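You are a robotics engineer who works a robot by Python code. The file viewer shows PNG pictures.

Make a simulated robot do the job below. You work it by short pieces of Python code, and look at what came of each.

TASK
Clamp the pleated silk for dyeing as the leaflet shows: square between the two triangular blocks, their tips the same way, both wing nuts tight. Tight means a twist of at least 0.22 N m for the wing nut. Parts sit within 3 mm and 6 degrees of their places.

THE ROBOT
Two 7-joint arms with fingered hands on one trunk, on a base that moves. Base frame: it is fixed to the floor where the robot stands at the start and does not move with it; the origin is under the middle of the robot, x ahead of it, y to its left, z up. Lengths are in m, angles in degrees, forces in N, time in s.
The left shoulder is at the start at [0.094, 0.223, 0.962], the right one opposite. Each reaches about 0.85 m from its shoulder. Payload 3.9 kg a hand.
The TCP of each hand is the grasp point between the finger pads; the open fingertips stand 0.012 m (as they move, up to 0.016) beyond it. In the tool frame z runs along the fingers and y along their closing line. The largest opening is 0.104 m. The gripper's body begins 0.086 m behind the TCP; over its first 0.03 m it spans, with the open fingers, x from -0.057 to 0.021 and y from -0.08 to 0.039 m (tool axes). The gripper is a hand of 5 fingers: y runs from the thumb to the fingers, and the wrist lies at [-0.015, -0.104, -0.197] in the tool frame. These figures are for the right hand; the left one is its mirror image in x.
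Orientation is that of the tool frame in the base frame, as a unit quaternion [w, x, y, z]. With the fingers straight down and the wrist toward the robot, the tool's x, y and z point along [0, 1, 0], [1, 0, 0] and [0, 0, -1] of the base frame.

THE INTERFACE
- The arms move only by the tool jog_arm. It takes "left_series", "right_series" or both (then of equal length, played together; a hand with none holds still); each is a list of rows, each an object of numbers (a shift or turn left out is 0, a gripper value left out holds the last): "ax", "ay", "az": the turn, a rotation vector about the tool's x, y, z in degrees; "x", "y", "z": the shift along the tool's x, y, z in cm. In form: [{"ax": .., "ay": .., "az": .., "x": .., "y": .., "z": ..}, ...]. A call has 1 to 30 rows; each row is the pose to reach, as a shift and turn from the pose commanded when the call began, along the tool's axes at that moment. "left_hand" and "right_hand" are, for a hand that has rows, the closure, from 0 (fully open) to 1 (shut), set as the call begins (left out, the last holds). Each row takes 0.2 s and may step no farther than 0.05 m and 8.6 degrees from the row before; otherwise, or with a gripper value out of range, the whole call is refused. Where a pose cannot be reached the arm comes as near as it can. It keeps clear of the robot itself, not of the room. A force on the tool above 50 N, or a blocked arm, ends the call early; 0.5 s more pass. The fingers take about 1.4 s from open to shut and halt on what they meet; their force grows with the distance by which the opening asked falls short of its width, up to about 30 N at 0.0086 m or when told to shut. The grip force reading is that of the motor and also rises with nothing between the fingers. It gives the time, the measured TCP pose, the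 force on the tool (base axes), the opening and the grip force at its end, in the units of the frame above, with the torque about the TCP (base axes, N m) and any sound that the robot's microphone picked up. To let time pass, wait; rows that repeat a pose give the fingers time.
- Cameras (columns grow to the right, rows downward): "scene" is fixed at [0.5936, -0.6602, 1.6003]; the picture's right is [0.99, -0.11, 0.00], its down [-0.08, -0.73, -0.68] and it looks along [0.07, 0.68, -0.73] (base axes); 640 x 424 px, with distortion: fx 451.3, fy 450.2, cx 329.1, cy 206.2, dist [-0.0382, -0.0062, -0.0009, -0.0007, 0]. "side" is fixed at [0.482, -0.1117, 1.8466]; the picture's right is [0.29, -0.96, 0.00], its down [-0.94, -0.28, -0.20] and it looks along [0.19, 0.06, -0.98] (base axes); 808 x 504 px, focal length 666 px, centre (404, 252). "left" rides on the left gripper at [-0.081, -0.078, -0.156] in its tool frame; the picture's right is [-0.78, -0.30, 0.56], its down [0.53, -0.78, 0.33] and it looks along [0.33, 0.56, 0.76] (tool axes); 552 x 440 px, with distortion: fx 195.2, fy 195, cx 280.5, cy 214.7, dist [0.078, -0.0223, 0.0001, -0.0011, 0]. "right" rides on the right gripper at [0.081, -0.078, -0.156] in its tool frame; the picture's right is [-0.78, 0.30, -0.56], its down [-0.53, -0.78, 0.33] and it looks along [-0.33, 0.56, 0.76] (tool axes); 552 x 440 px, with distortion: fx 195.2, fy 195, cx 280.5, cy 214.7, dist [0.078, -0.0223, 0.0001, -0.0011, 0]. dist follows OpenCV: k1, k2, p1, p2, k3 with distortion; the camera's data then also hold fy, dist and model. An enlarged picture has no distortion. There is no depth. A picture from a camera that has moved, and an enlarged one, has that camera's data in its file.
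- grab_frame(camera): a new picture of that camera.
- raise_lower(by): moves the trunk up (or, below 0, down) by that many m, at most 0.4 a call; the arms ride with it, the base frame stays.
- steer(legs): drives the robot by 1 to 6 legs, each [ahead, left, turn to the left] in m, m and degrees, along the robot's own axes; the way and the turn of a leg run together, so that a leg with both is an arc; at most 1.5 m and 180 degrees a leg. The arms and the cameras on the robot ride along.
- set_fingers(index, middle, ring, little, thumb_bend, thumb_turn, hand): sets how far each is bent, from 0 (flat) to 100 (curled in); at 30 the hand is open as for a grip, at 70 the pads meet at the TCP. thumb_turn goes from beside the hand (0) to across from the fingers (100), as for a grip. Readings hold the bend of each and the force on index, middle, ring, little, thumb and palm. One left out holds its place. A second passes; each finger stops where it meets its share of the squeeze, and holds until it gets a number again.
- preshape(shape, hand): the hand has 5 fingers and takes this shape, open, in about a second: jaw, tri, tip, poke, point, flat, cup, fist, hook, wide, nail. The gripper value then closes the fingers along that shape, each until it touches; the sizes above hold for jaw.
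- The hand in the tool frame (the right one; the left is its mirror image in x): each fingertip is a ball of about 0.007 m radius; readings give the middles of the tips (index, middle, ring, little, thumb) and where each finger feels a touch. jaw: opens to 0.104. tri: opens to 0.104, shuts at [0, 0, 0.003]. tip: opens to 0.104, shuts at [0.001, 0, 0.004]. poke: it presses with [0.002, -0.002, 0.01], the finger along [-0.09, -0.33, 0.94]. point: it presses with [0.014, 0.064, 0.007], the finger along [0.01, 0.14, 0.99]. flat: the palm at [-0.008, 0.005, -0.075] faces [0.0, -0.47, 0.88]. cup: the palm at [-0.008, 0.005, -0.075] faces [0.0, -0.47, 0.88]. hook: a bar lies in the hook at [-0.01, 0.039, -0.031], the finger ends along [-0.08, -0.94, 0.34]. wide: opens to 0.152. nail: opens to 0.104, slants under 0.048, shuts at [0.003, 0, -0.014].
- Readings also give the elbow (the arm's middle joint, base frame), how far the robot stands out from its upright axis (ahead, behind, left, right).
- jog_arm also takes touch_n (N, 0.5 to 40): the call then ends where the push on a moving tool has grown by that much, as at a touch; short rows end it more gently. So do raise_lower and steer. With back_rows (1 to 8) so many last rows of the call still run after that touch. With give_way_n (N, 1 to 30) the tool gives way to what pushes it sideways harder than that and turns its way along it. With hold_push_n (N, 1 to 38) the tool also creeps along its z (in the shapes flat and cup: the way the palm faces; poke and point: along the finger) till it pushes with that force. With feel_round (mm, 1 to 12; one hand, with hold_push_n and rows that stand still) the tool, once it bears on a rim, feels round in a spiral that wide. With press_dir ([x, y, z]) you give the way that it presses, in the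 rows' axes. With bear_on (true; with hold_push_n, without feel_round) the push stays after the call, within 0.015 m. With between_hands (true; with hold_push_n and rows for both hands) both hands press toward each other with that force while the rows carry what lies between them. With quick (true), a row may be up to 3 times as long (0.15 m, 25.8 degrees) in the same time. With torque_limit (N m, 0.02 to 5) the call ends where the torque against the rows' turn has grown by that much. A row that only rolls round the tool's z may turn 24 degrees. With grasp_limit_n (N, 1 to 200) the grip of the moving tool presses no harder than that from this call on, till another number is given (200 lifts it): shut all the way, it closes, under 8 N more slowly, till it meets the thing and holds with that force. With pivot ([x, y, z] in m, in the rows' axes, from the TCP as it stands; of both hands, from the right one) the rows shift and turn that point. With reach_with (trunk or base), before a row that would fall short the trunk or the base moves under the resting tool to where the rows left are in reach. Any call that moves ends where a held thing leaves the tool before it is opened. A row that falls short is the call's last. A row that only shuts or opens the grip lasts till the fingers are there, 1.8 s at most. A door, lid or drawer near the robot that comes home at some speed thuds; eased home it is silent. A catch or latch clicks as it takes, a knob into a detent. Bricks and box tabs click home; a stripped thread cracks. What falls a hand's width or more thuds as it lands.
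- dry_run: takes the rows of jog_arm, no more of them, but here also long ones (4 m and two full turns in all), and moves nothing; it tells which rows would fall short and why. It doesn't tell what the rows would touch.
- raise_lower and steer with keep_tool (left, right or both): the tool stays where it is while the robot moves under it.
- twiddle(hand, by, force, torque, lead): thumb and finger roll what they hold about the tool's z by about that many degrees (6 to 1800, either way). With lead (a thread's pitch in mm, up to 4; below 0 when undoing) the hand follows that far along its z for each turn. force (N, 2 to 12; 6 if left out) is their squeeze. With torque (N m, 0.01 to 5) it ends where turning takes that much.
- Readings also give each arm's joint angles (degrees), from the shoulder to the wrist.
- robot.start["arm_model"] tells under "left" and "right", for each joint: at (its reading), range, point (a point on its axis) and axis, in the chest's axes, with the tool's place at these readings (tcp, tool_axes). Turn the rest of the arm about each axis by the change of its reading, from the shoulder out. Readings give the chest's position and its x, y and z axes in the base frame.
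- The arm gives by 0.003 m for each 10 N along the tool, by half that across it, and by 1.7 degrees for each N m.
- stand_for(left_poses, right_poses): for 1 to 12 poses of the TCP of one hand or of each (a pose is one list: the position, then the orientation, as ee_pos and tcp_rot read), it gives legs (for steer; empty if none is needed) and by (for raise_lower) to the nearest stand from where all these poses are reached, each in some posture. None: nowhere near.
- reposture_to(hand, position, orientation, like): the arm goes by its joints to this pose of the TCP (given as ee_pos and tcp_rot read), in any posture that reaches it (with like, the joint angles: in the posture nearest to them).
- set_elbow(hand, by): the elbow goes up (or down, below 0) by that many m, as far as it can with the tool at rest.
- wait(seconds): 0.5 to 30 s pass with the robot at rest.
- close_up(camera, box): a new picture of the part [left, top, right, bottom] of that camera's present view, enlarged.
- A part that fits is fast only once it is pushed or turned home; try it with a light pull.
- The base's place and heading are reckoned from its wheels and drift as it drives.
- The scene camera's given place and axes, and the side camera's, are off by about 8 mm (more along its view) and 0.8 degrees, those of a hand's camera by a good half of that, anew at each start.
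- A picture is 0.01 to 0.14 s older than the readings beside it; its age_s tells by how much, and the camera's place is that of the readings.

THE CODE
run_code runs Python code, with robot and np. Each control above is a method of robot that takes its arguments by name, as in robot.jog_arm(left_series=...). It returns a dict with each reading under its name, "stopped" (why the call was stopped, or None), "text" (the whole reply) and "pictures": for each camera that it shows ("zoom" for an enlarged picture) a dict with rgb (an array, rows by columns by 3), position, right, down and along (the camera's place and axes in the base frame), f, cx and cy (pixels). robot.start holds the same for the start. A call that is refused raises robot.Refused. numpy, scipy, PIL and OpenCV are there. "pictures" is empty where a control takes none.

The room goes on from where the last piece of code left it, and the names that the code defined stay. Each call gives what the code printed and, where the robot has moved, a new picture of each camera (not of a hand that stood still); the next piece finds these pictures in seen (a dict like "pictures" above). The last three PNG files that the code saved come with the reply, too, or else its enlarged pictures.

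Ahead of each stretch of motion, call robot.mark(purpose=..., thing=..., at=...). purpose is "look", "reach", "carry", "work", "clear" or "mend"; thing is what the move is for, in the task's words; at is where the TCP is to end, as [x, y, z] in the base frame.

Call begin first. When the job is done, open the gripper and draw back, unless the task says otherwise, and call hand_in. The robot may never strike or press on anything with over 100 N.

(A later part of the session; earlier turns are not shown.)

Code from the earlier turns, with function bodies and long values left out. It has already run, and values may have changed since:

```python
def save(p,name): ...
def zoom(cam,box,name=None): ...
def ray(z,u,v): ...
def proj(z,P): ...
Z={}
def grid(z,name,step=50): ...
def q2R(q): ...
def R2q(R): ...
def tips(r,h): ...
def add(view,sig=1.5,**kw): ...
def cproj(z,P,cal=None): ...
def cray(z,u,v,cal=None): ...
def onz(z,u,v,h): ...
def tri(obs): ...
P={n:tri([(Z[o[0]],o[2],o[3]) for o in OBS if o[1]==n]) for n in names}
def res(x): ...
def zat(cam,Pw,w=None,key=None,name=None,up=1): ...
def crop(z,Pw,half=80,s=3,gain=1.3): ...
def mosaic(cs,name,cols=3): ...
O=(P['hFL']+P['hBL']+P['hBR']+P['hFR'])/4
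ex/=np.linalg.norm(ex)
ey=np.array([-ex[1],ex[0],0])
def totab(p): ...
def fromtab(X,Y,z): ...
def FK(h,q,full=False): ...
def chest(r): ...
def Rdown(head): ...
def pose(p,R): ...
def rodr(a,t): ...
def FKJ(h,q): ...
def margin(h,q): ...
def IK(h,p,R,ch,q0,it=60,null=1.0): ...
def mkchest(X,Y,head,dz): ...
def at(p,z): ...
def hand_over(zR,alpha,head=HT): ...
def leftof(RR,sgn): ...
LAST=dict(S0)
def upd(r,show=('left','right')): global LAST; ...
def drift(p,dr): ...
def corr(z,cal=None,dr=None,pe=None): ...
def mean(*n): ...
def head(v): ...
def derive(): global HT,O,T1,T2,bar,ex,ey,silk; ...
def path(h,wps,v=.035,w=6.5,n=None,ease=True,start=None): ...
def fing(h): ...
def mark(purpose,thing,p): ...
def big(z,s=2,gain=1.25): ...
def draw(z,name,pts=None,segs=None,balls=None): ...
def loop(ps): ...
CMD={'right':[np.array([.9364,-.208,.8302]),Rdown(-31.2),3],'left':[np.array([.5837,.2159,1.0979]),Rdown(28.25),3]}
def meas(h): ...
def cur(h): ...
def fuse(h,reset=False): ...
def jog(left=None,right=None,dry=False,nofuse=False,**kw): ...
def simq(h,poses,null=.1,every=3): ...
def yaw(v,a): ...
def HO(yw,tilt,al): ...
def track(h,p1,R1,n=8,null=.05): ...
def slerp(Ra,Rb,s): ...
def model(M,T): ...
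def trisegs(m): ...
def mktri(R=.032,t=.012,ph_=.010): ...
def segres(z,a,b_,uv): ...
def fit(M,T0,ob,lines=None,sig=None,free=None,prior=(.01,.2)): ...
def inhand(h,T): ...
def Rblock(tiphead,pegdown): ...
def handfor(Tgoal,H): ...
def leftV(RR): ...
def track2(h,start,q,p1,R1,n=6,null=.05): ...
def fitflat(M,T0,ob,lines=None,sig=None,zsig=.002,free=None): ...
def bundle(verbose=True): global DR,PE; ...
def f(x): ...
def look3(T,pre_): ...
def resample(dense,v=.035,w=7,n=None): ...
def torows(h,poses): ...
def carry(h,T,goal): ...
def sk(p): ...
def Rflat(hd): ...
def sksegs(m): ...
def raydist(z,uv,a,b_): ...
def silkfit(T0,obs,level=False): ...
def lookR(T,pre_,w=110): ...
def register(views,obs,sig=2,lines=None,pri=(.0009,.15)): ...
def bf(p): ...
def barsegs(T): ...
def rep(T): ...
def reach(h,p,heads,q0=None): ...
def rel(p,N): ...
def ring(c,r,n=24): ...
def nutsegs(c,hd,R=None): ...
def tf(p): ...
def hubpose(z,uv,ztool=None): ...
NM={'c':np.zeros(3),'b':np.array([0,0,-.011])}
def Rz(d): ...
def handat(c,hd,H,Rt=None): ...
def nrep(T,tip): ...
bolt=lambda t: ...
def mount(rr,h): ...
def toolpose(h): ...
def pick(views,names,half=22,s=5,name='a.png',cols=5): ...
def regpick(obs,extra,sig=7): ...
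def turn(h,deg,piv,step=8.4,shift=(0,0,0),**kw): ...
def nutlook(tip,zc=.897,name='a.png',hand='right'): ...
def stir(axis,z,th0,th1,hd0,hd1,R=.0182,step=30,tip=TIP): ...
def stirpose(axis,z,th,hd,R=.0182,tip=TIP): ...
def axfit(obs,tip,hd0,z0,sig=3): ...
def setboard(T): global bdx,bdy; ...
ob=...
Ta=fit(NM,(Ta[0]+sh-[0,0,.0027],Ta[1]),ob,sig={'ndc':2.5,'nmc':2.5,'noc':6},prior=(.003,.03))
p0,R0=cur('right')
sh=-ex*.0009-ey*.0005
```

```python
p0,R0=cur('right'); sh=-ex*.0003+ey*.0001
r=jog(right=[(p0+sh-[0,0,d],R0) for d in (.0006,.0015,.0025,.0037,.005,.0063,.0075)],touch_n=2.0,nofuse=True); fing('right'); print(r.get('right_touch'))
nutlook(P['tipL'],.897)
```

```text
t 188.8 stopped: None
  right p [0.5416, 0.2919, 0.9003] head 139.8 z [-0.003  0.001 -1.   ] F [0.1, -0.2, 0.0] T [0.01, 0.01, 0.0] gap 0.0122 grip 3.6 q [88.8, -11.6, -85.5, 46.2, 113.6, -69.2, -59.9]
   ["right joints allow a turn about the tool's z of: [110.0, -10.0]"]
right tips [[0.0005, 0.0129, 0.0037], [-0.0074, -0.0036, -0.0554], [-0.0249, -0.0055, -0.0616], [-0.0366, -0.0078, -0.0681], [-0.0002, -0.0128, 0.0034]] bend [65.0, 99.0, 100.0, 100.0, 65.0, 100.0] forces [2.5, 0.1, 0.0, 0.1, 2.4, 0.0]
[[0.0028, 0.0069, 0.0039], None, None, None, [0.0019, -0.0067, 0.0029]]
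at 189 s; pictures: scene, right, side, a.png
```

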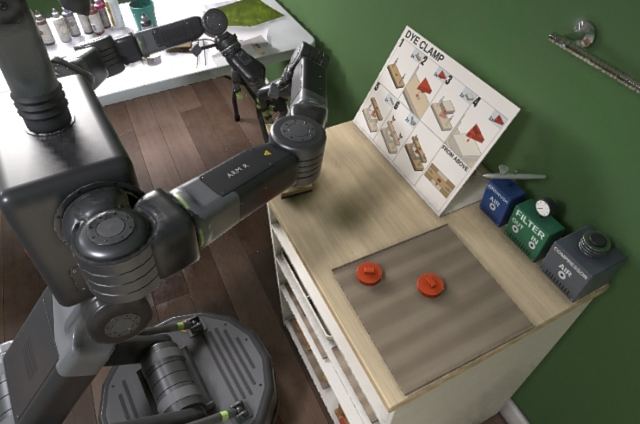

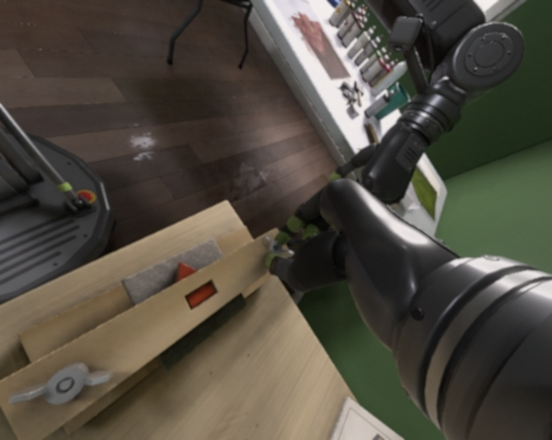

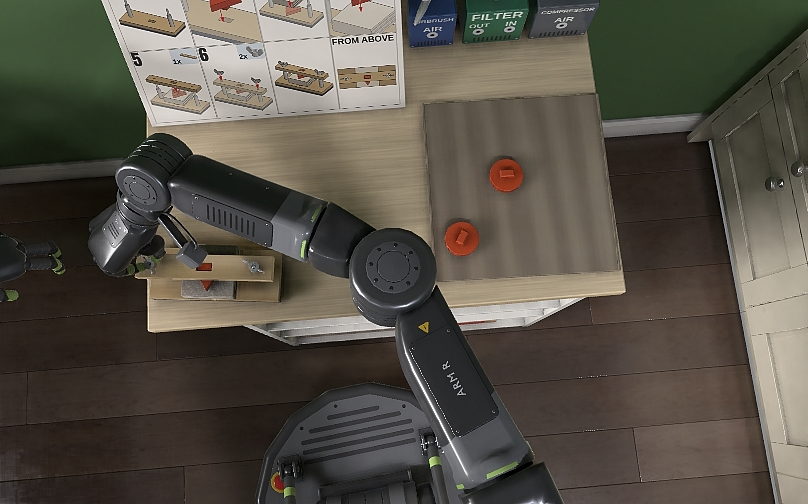

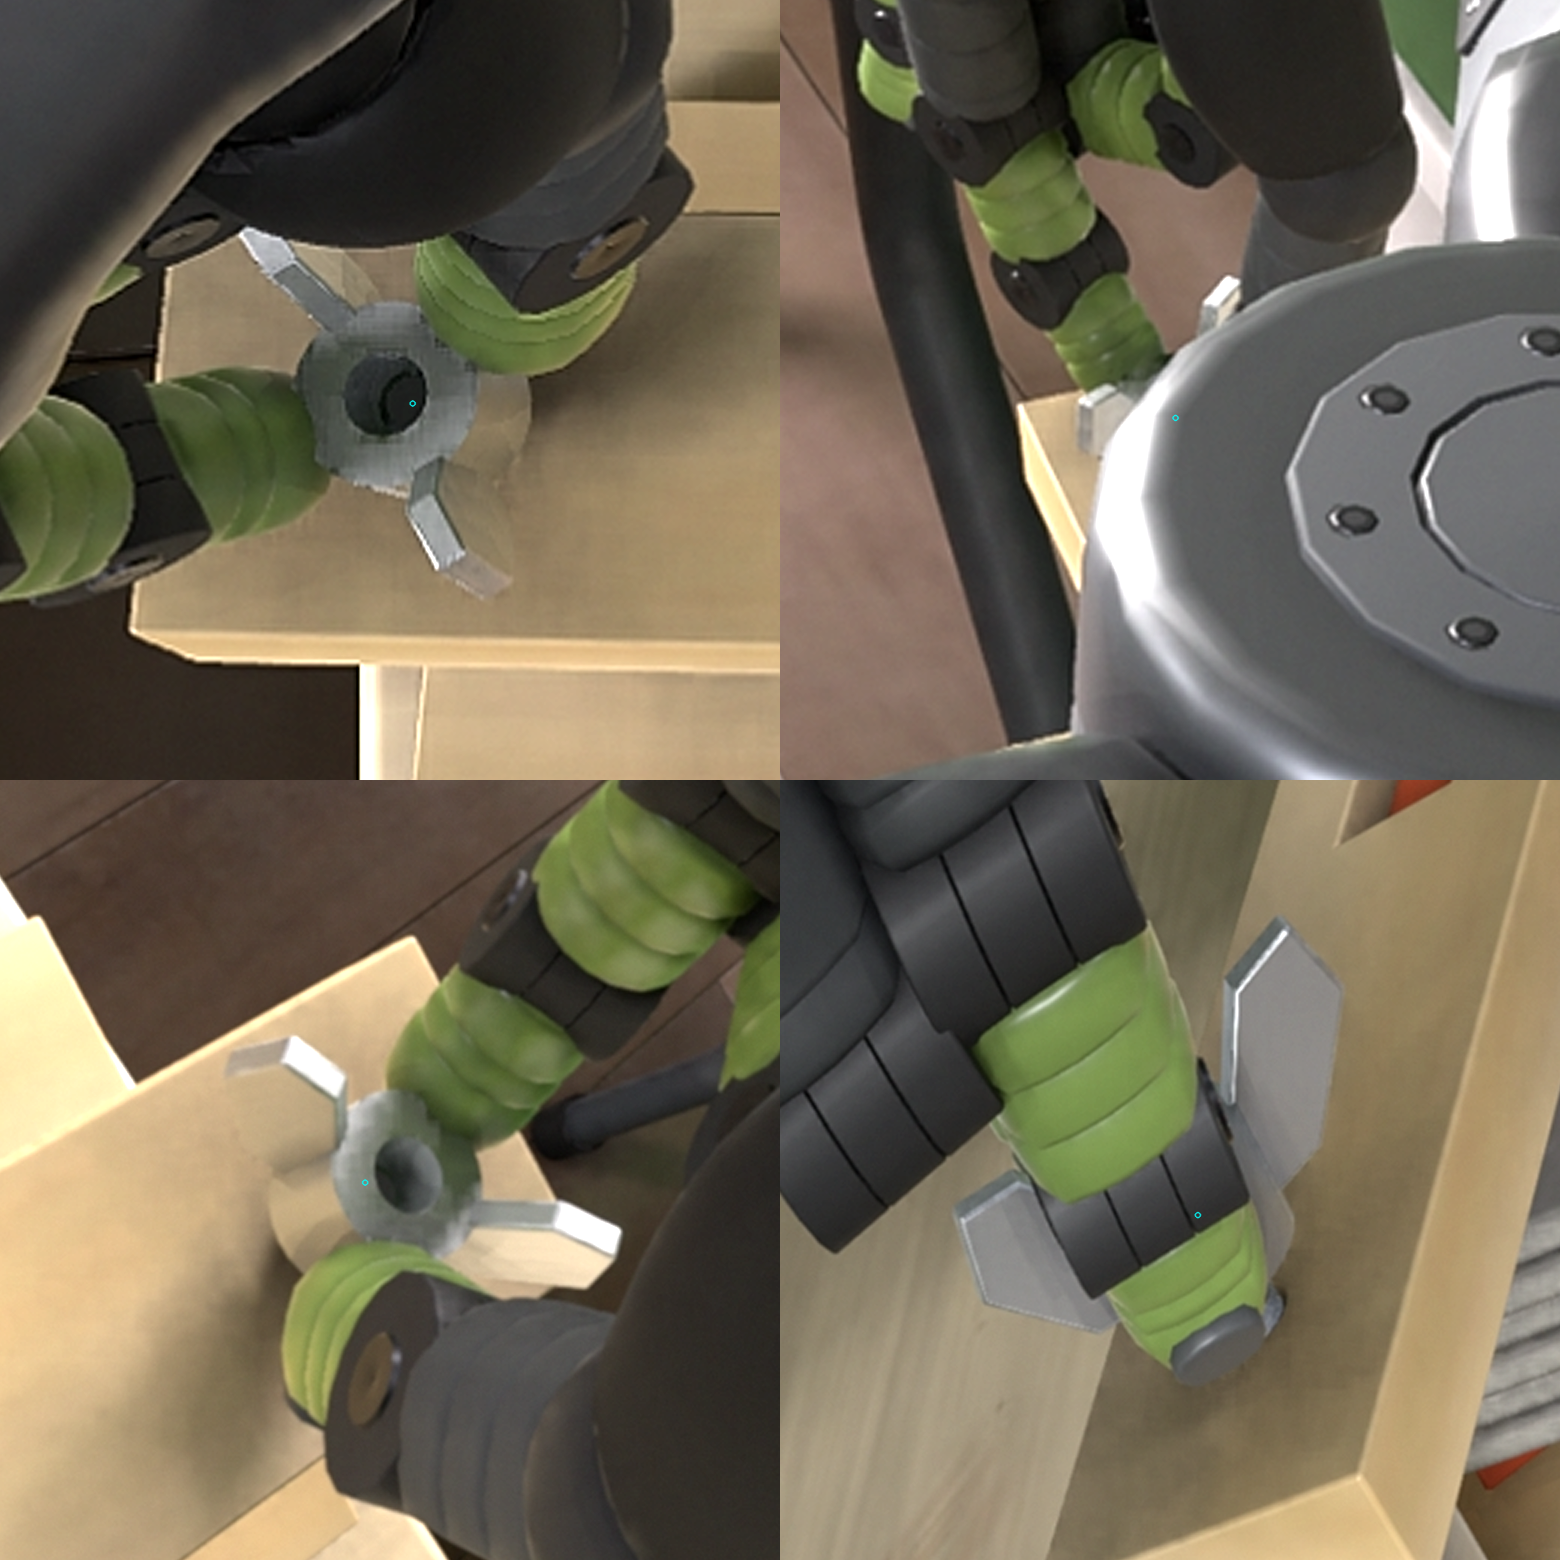

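```python
mark('work','wing nut',at(P['tipL'],.896))
r=turn('right',118,(.0028,.0003,0),hold_push_n=2,torque_limit=0.15)
nutlook(P['tipL'],.896)
```

```text
t 192.2 stopped: None
  right p [0.5422, 0.2858, 0.8957] head 22.0 z [ 0.     0.007 -1.   ] F [0.2, -4.9, 1.8] T [0.0, 0.04, 0.04] gap 0.0117 grip 7.7 q [100.8, -17.6, -103.7, 72.5, 63.2, -81.9, 101.6]
   ["right joints allow a turn about the tool's z of: [10.0, -130.0]"]
right tips [[0.0008, 0.0115, 0.0026], [-0.0081, -0.0032, -0.0585], [-0.0254, -0.0051, -0.0658], [-0.0364, -0.0053, -0.0711], [-0.0006, -0.012, 0.0032]] bend [68.0, 100.0, 100.0, 100.0, 66.0, 100.0] forces [5.8, 0.0, 0.1, 0.0, 8.8, 0.0]
[[0.0019, 0.0061, 0.0031], None, None, None, [0.0019, -0.0068, 0.0038]]
at 192 s; pictures: scene, right, side, a.png
```

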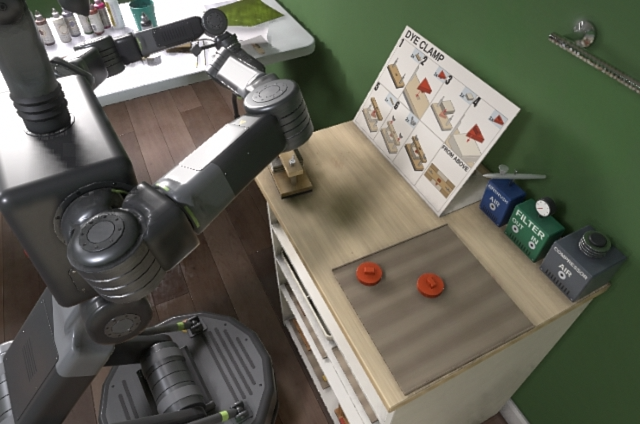

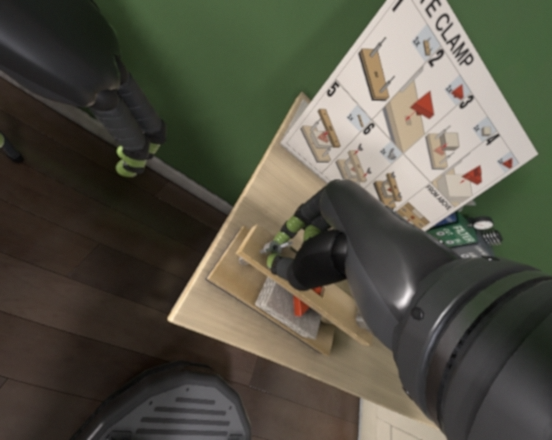

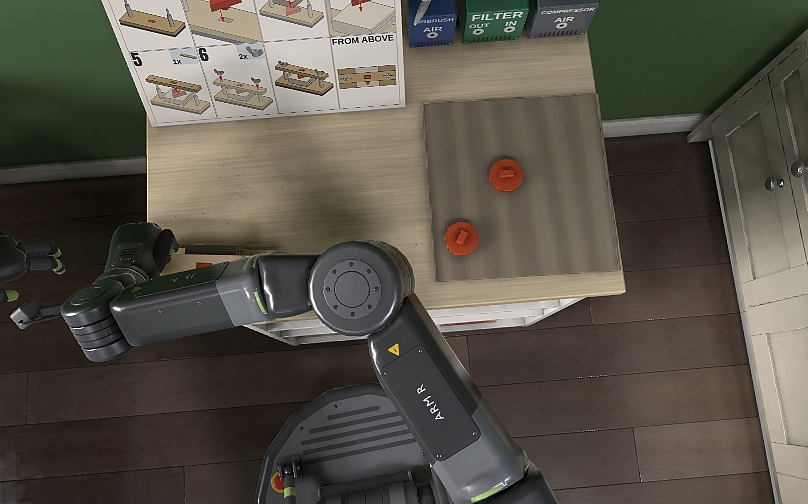

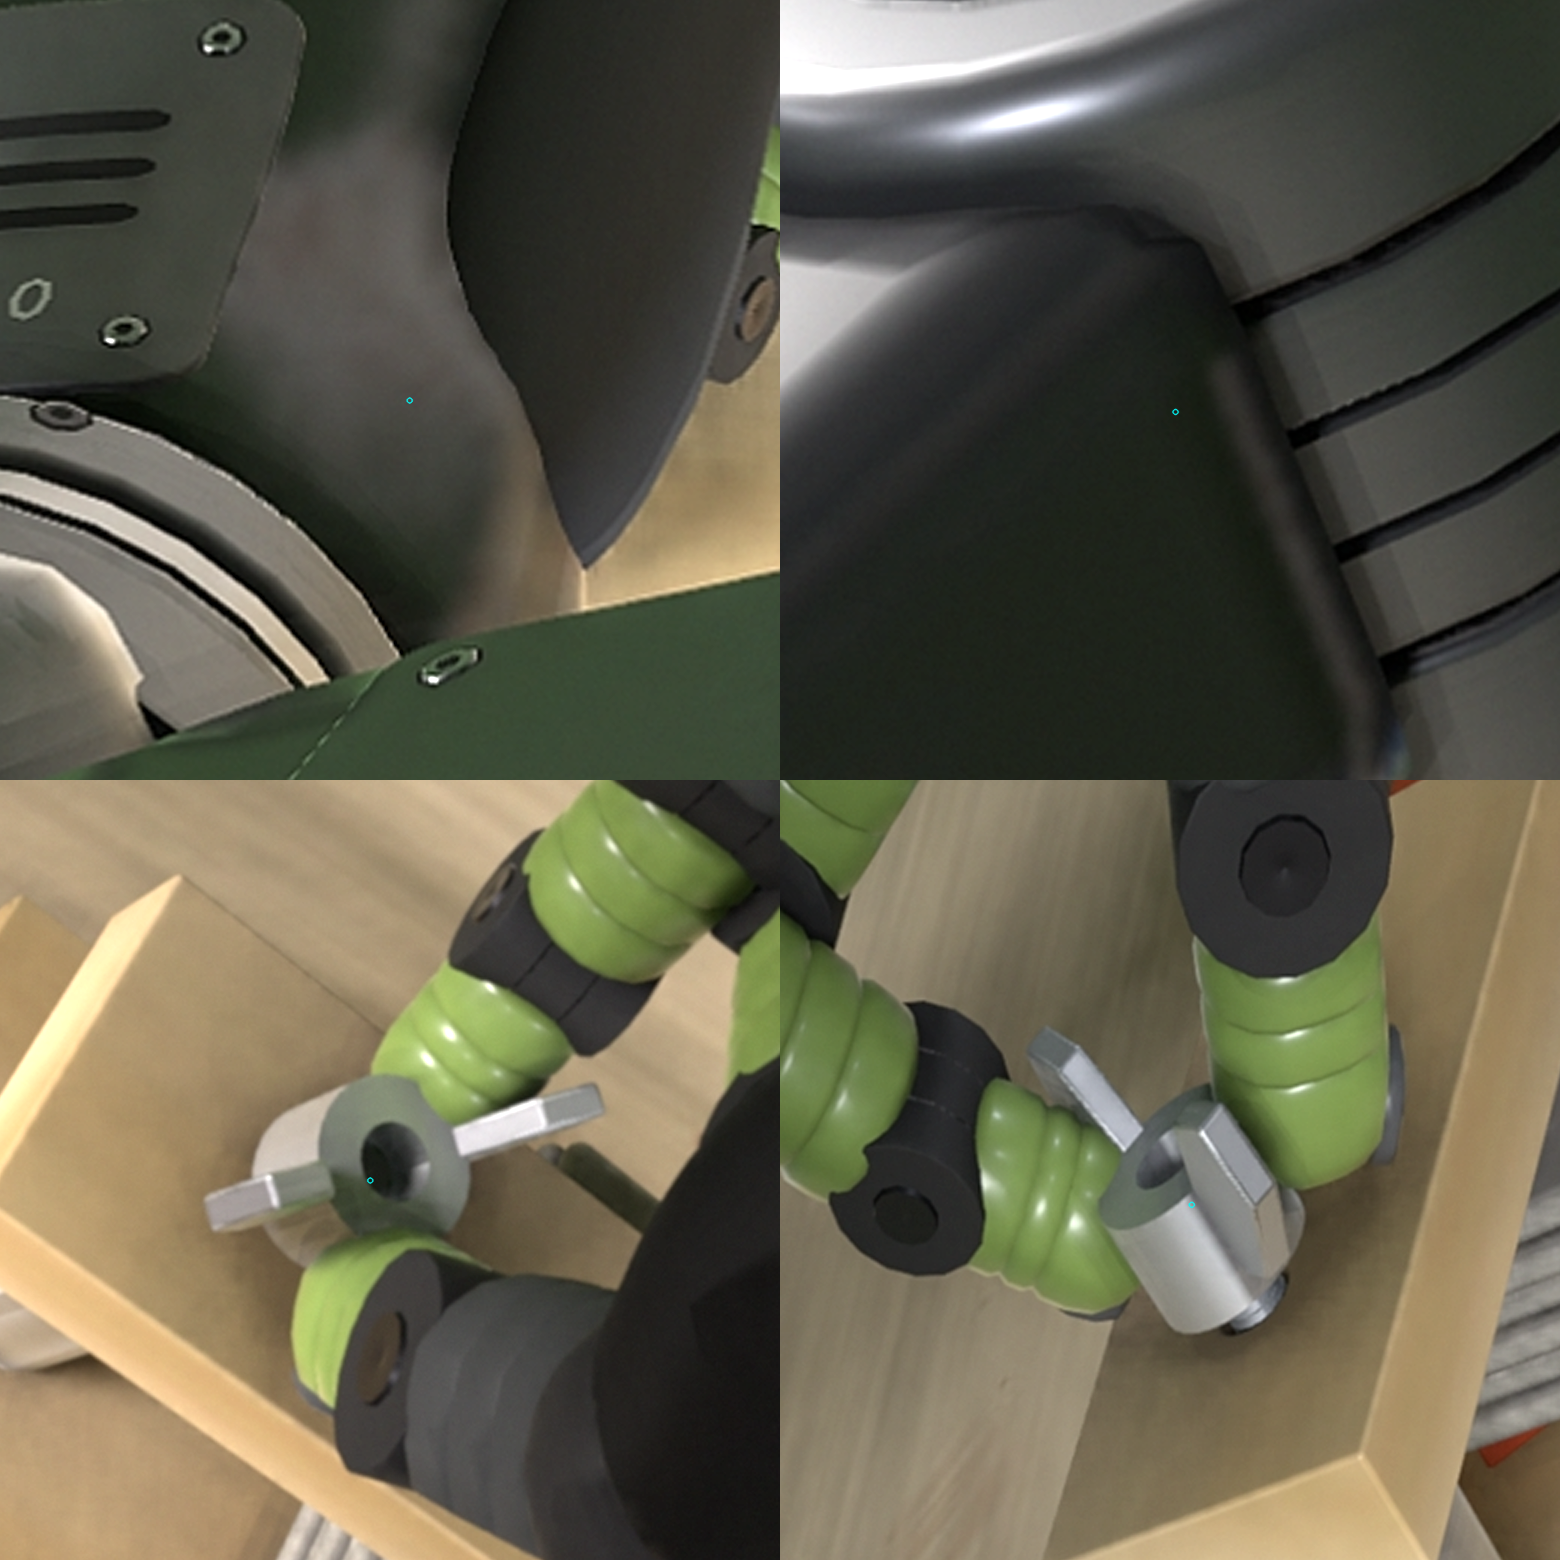

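```python
register(['nmc'],[('nmc','sFL',(180,95)),('nmc','sFL_',(113,136)),('nmc','bBL',(19,116))],sig=2.5)
register(['noc'],[('noc','sFR',(580,676))],sig=4)
ob={'nmc':{'c':(393,381),'pi':(330,400),'po':(273,411),'pl':(210,432),'mi':(544,330),'mo':(600,319)},'noc':{'pi':(421,337),'po':(480,413),'pl':(495,480),'mi':(283,283),'mo':(262,255)}}
Ta=fit(NM,(at(P['tipL'],.897),Rz(153)),ob,sig={'nmc':2.5,'noc':6},prior=(.003,.1)); nrep(Ta,P['tipL'])
Tq=axfit(ob,P['tipL'],153,.897)
pt_,Rt_=toolpose('right'); print(pt_,meas('right')[0],'nut in tool',Rt_.T@(Ta[0]-pt_)*1000)
p0,R0=cur('right'); hd0=head(R0[:,1])
a=stirpose(P['tipL'],.8975,hd0,hd0,R=.0195)
ps=[(p0+[0,0,.0005],R0),((p0+a[0])/2,R0),a]+stir(P['tipL'],.8975,hd0,hd0-780,hd0,100)
print(len(ps)); simq('right',ps,every=4)
d=robot.dry_run(right_series=torows('right',ps)); print(d['text'])
```

```text
reg [-0.61 -0.06  0.08] [-0.1   0.05 -0.05] res [-0.6 -1.1 -0.8  0.1  1.5  1.2]
reg [0.06 0.55 0.32] [-0.07  0.    0.01] res [0.  0.2]
fit d mm [ 2.6  -0.28 -3.6 ] deg [-3.14  4.65  0.92] sd [0.23 0.17 0.28] [1.41 0.57 0.36] offs [] rms 2.58 max 6.5
bottom X 1.48 Y 3.36 Z -10.21 | top X 1.21 Y 2.31 Z 0.73 | axis tilt X -1.4 Y -5.4 | wings 153.8
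hub top z 0.8943 (1.66 over tip), wings 151.6 res [ -2.7   3.9  -4.5   0.8  -3.8   1.   -4.6   1.4  -3.8   7.2  -2.3   5.8  -2.8   7.2 -14.9 -16.6  -1.9 -13.    8.    4.7   3.8   4.9]
[0.5424 0.2845 0.8949] [0.5422 0.2858 0.8957] nut in tool [3.7744 0.727  1.5241]
29
   right 0 [ 100.  -17. -103.   72.   63.  -82.  101.] 0.0 elbow [ 0.24 -0.1   1.16]
   right 4 [ 101.  -13. -102.   82.   61.  -82.  100.] 0.0 elbow [ 0.26 -0.09  1.16]
   right 8 [ 101.  -11. -101.   87.   59.  -78.   94.] 0.0 elbow [ 0.27 -0.09  1.16]
   right 12 [  99.   -9. -100.   83.   59.  -68.   77.] 0.0 elbow [ 0.29 -0.08  1.15]
   right 16 [ 98.   1. -99.  91.  60. -61.  65.] 0.0 elbow [ 0.34 -0.07  1.15]
   right 20 [ 97.   1. -98.  92.  63. -56.  53.] 0.0 elbow [ 0.34 -0.07  1.14]
   right 24 [ 95.  -0. -96.  80.  76. -50.  27.] 0.0 elbow [ 0.33 -0.07  1.13]
   right 28 [ 92.   6. -92.  81.  85. -50.   5.] 0.0 elbow [ 0.37 -0.06  1.12]
every row is in reach
right fingertips at the last pose, as now bent (base frame): [[0.554, 0.262, 0.898], [0.565, 0.25, 0.959], [0.582, 0.251, 0.966], [0.594, 0.253, 0.972], [0.559, 0.24, 0.898]]
at 192 s; pictures: scene, side
```

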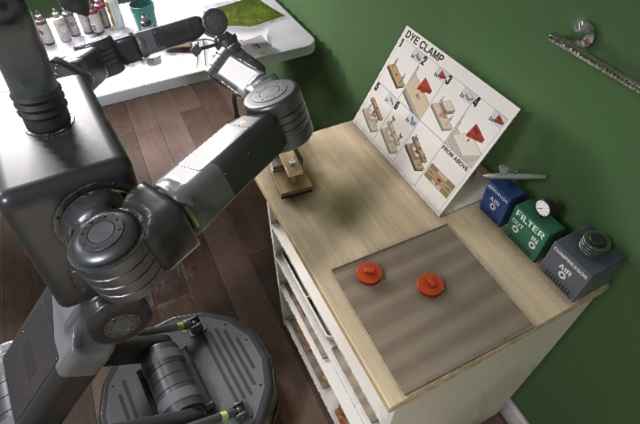

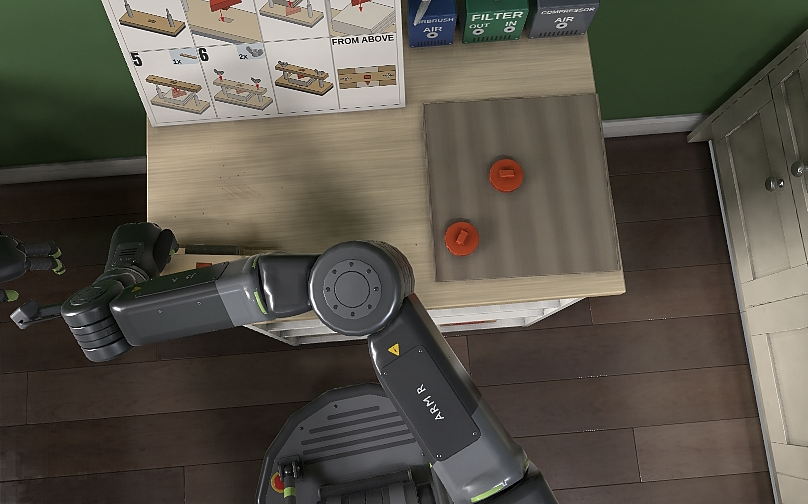

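```python
zl=zat('left',at(O,0.87)-ex*.03,w=200,key='hl6'); Z['hl6b']=big(zl,2,1.3)
draw(Z['hl6b'],'a.png',pts=[P[k] for k in ('bBL','bFL','bFR','sFR','sFL','sFR_','scFL','scFR')])
mosaic([draw(Z[k],None,segs=nutsegs(Ta[0],0,Ta[1])+bolt(P['tipL'])) for k in ('nmc','noc')],'b.png',2)
z=zat('scene',P['bFR'],w=106,key='t'); draw(big(z,2,1.4),'c.png',pts=[P['bFR'],P['bBR'],P['bFL'],P['tipR'],P['sBR'],P['sBL']])
```

```text
at 192 s; pictures: a.png, b.png, c.png
```

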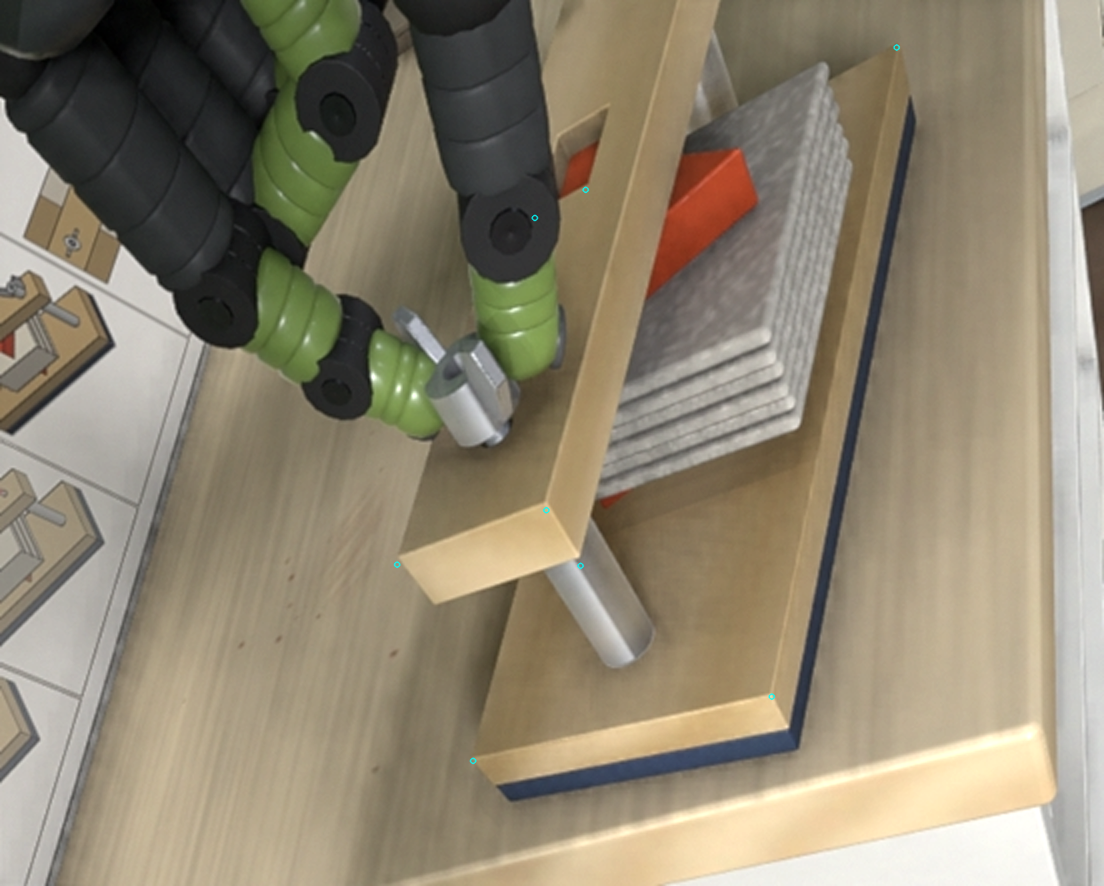

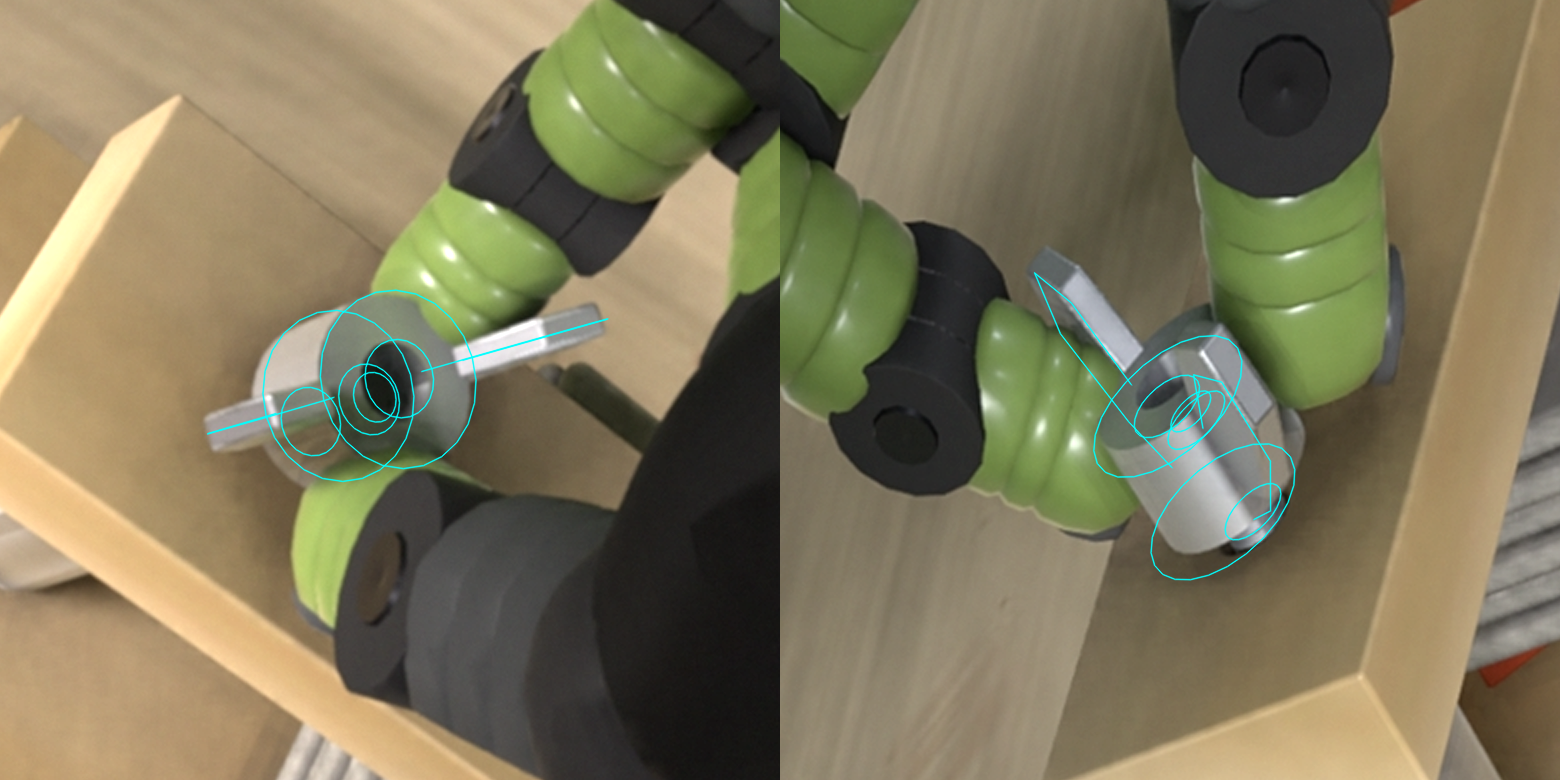

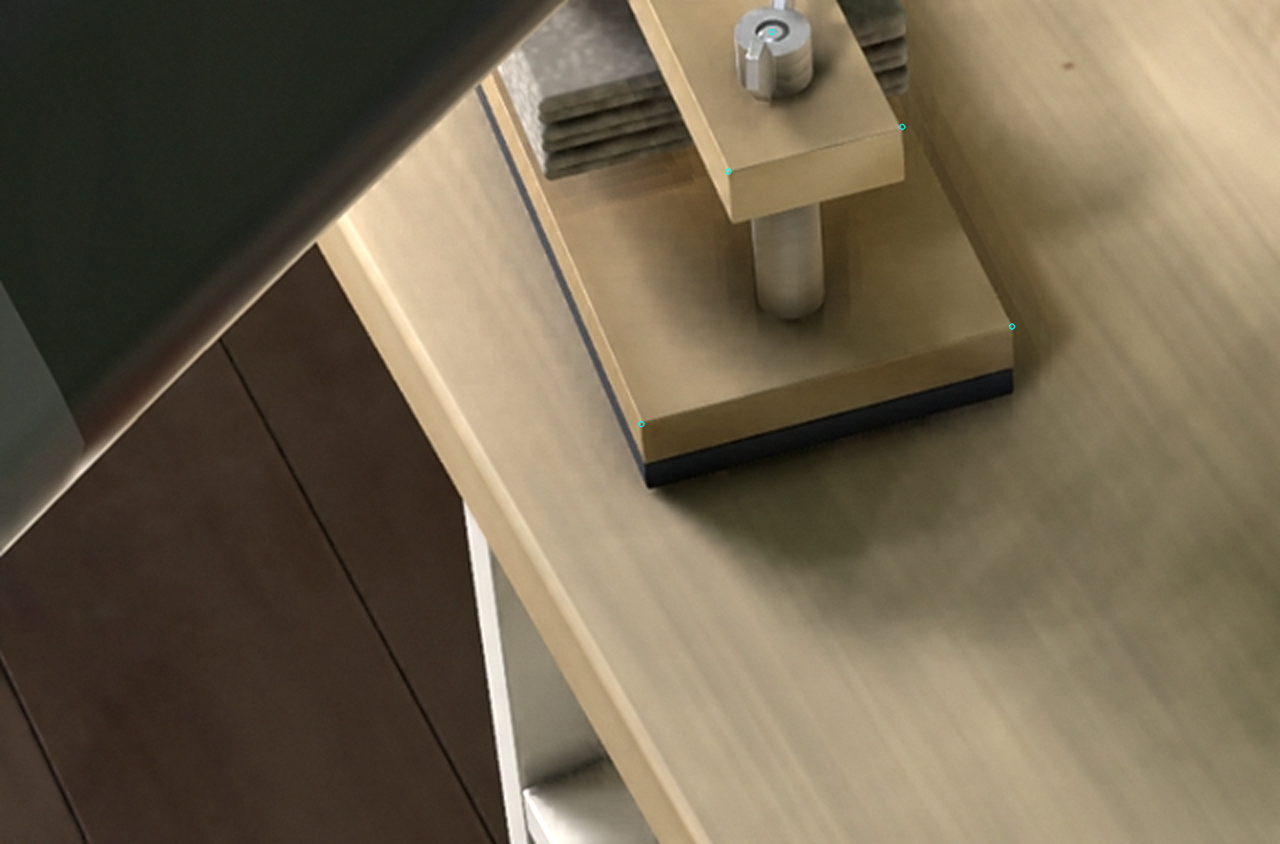

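```python
ob['noc']={'po':(421,335),'pl':(485,413),'mi':(288,278),'mo':(256,259)}
Ta=fit(NM,(at(P['tipL'],.897),Rz(153)),ob,sig={'nmc':2.5,'noc':5},prior=(.003,.1)); nrep(Ta,P['tipL'])
Tq=axfit(ob,P['tipL'],153,.897)
mosaic([draw(Z[k],None,segs=nutsegs(Ta[0],0,Ta[1])+bolt(P['tipL'])) for k in ('nmc','noc')],'b.png',2)
print('nut in tool',Rt_.T@(Ta[0]-pt_)*1000)
```

```text
fit d mm [-0.08  0.74 -0.26] deg [-1.01 -0.38  1.11] sd [0.21 0.17 0.26] [1.37 0.48 0.32] offs [] rms 0.76 max 2.1
bottom X -0.90 Y 0.29 Z -6.92 | top X -0.71 Y 0.19 Z 4.08 | axis tilt X 1.0 Y -0.5 | wings 154.1
hub top z 0.8964 (3.70 over tip), wings 153.6 res [ 1.6  2.3  0.3  0.7  1.2  1.7  0.2  2.5  0.5  4.   1.9  1.9  2.   0.1 -0.9  0.1  0.9  0.6 -0.1 -1.5]
nut in tool [ 5.734  -1.3712 -1.8182]
at 192 s; pictures: b.png
```

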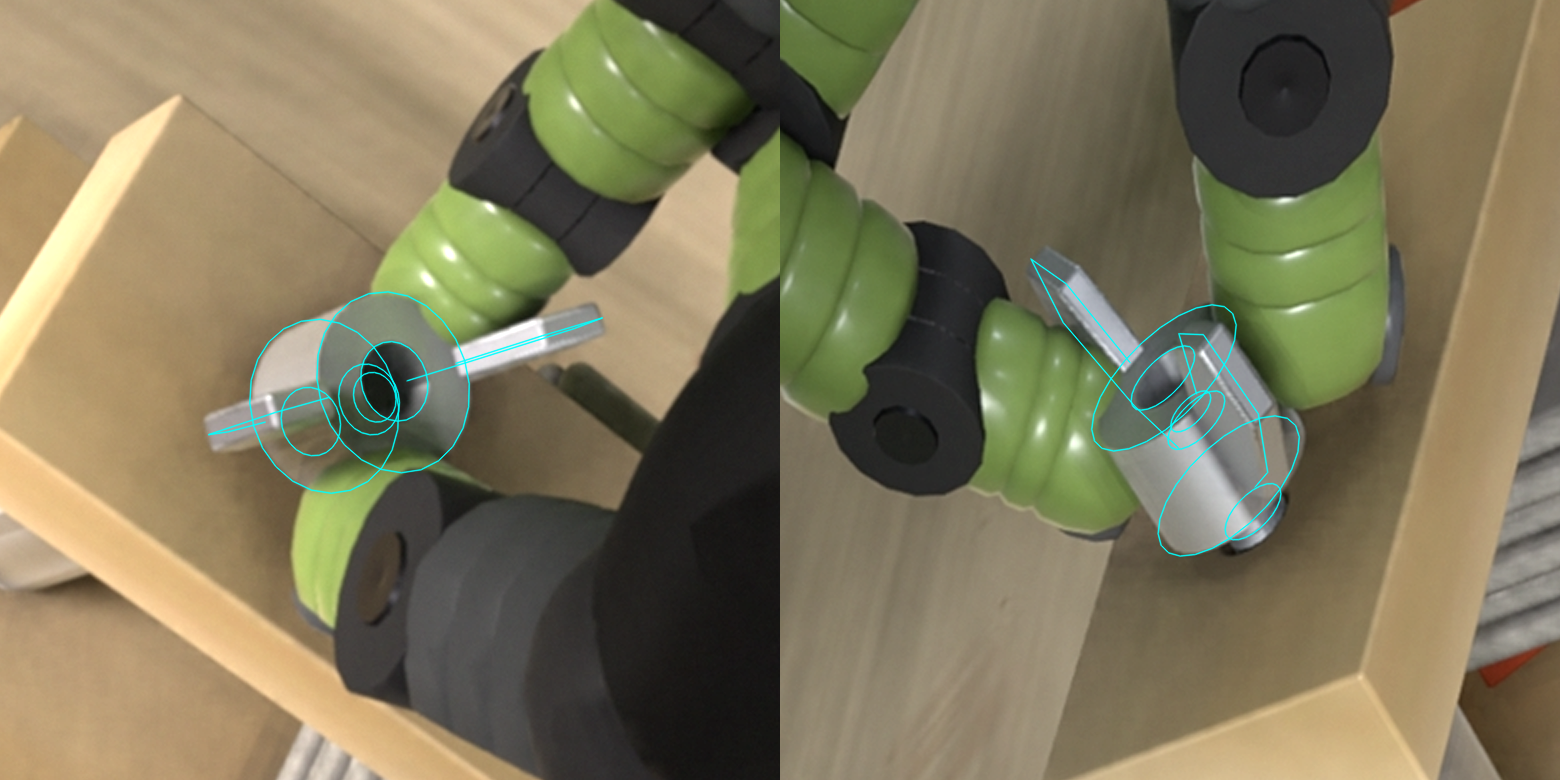

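```python
CMD['right'][0]=np.array([0.5419,0.2859,0.8950]); CMD['right'][2]=2
AX=P['tipL']-ex*.0003
p0,R0=cur('right'); hd0=head(R0[:,1]); th0=16
a=stirpose(AX,.8975,th0,hd0,R=.0195)
ps=[(p0+[0,0,.0005],R0),((p0+a[0])/2,R0),a]+stir(AX,.8973,th0,th0-780,hd0,105,R=.0178)
r=jog(right=ps,right_hand=0.62); fing('right'); print(r.get('right_touch'),r.get('heard'))
nutlook(P['tipL'],.895)
t=tips(LAST,'right')[0]-P['tipL']; print('index r',np.hypot(*t[:2]),head(t),t[2])
```

```text
t 199.9 stopped: None
  right p [0.5585, 0.2527, 0.9011] head 104.7 z [ 0.001 -0.006 -1.   ] F [0.5, -0.1, 0.5] T [0.0, -0.02, -0.01] gap 0.0408 grip 0.1 q [87.6, 5.1, -86.1, 79.5, 84.6, -55.2, -3.2]
    right meas-cmd mm [-0.7  2.  -0.2] deg [0.34 0.04 0.3 ]
   ["right joints allow a turn about the tool's z of: [120.0, -60.0]"]
right tips [[-0.0003, 0.0286, 0.0038], [-0.0088, -0.0038, -0.047], [-0.0253, -0.007, -0.0552], [-0.0354, -0.0087, -0.0624], [-0.0004, -0.0287, 0.0029]] bend [53.0, 93.0, 95.0, 96.0, 54.0, 100.0] forces [0.1, 0.0, 0.0, 0.1, 0.0, 0.1]
None None
index r 0.01488968940960035 -33.18923513264589 0.004465256288696096
at 200 s; pictures: scene, right, side, a.png
```

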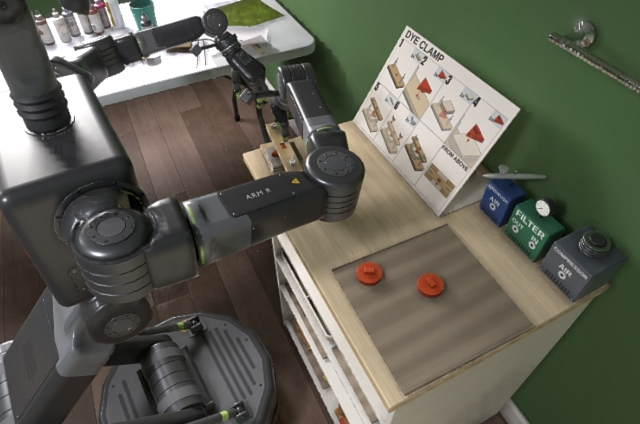

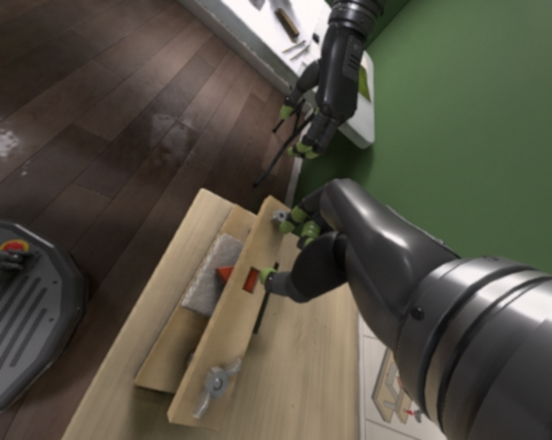

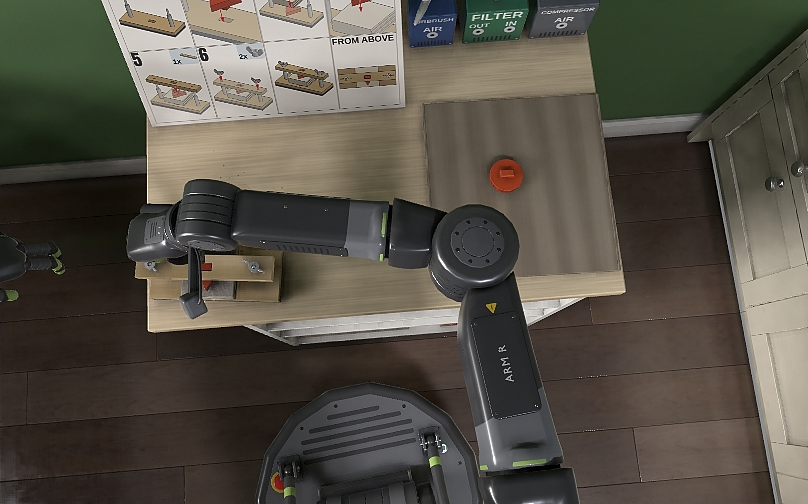

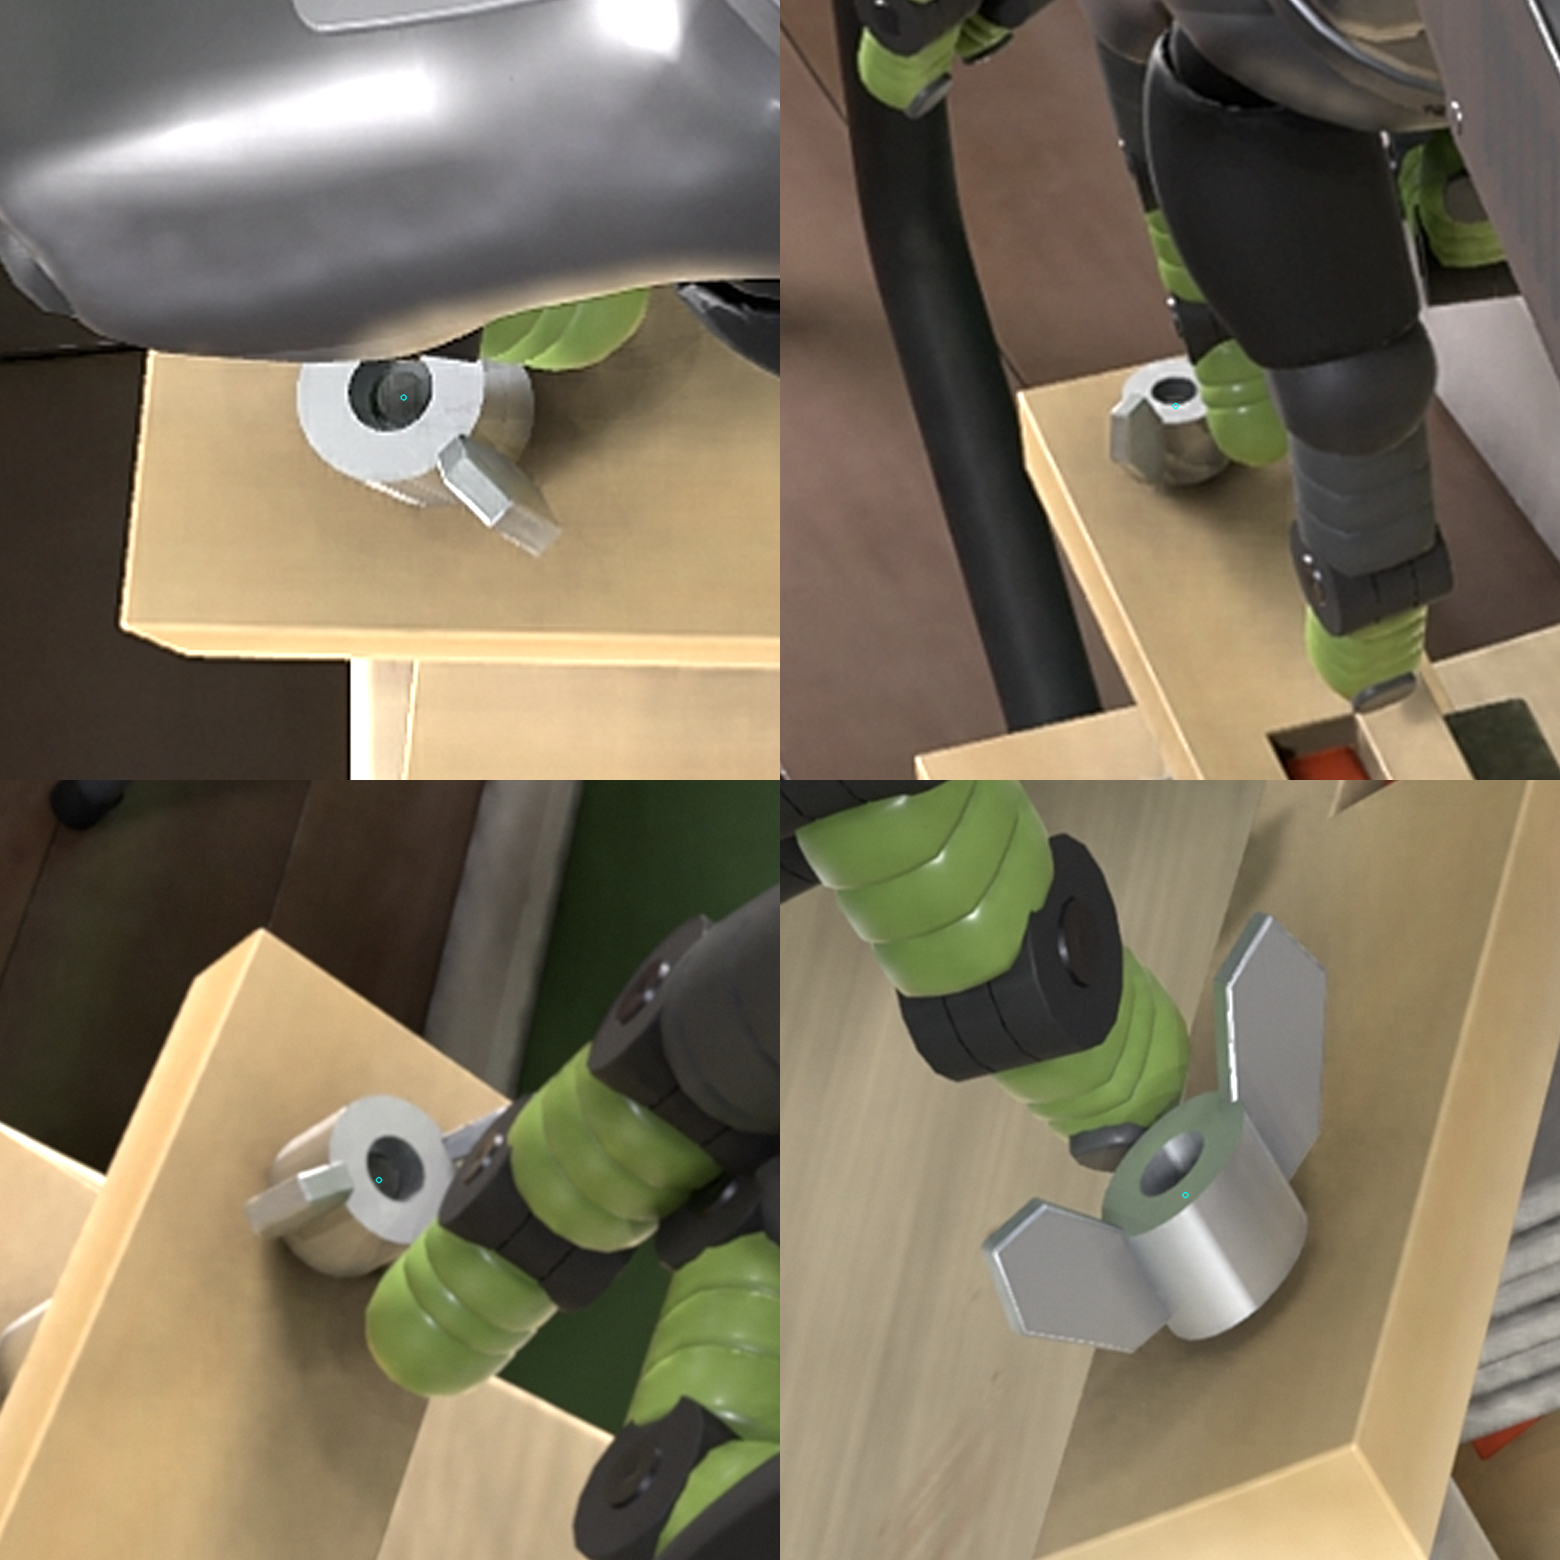

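```python
register(['nmc'],[('nmc','sFR',(262,148)),('nmc','sFR_',(196,197))],sig=2.5)
register(['noc'],[('noc','sFR',(574,665))],sig=4)
ob={'ndc':{'c':(390,389),'pi':(451,467),'po':(501,514),'pl':(550,543)},'nsc':{'c':(394,389),'po':(340,413),'pl':(339,458)},'nmc':{'c':(395,388),'po':(303,408),'pl':(251,438)},'noc':{'c':(392,384),'pi':(442,202),'po':(483,137),'pl':(541,188),'mi':(257,421),'mo':(209,464),'ml':(239,549)}}
Ta=fit(NM,(at(P['tipL'],.895),Rz(-113)),ob,sig={'ndc':2.5,'nsc':2.5,'nmc':2.5,'noc':5},prior=(.003,.1)); nrep(Ta,P['tipL'])
Tq=axfit(ob,P['tipL'],-113,.895)
mosaic([draw(Z[k],None,segs=nutsegs(Ta[0],0,Ta[1])+bolt(P['tipL'])) for k in ('ndc','nsc','nmc','noc')],'b.png',2)
pt_,Rt_=toolpose('right'); t=pt_+Rt_@np.array([.0003,.028,.004])-P['tipL']; print('index r',np.hypot(*t[:2]),head(t),t[2],cur('right')[0],pt_)
```

```text
reg [-0.4   0.17 -0.09] [-0.03 -0.05 -0.02] res [ 0.  -0.9 -0.2  1. ]
reg [0.07 0.61 0.36] [-0.08  0.    0.01] res [0.  0.3]
fit d mm [ 0.    0.41 -0.3 ] deg [ 1.72  0.35 -1.73] sd [0.12 0.11 0.13] [1.27 0.44 0.53] offs [] rms 0.72 max 1.8
bottom X -0.19 Y 0.43 Z -8.96 | top X -0.38 Y 0.15 Z 2.04 | axis tilt X -1.0 Y -1.5 | wings -114.7
hub top z 0.8946 (1.90 over tip), wings -115.7 res [ 1.5  1.2  2.5  0.9  0.8  0.7  0.9  2.  -0.   1.9 -0.4  1.3 -0.9  2.   0.3  0.6  0.6  0.3 -1.5  0.3  0.1 -1.1 -0.3  0.2 -0.1 -2.4 -0.1 -1.9  1.4 -0.4 -0.6
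 -0.1 -1.3 -0.4]
index r 0.015107001399870725 -39.5790682549416 0.003330334505658228 [0.559  0.2514 0.9012] [0.5581 0.252  0.9002]
at 200 s; pictures: b.png
```

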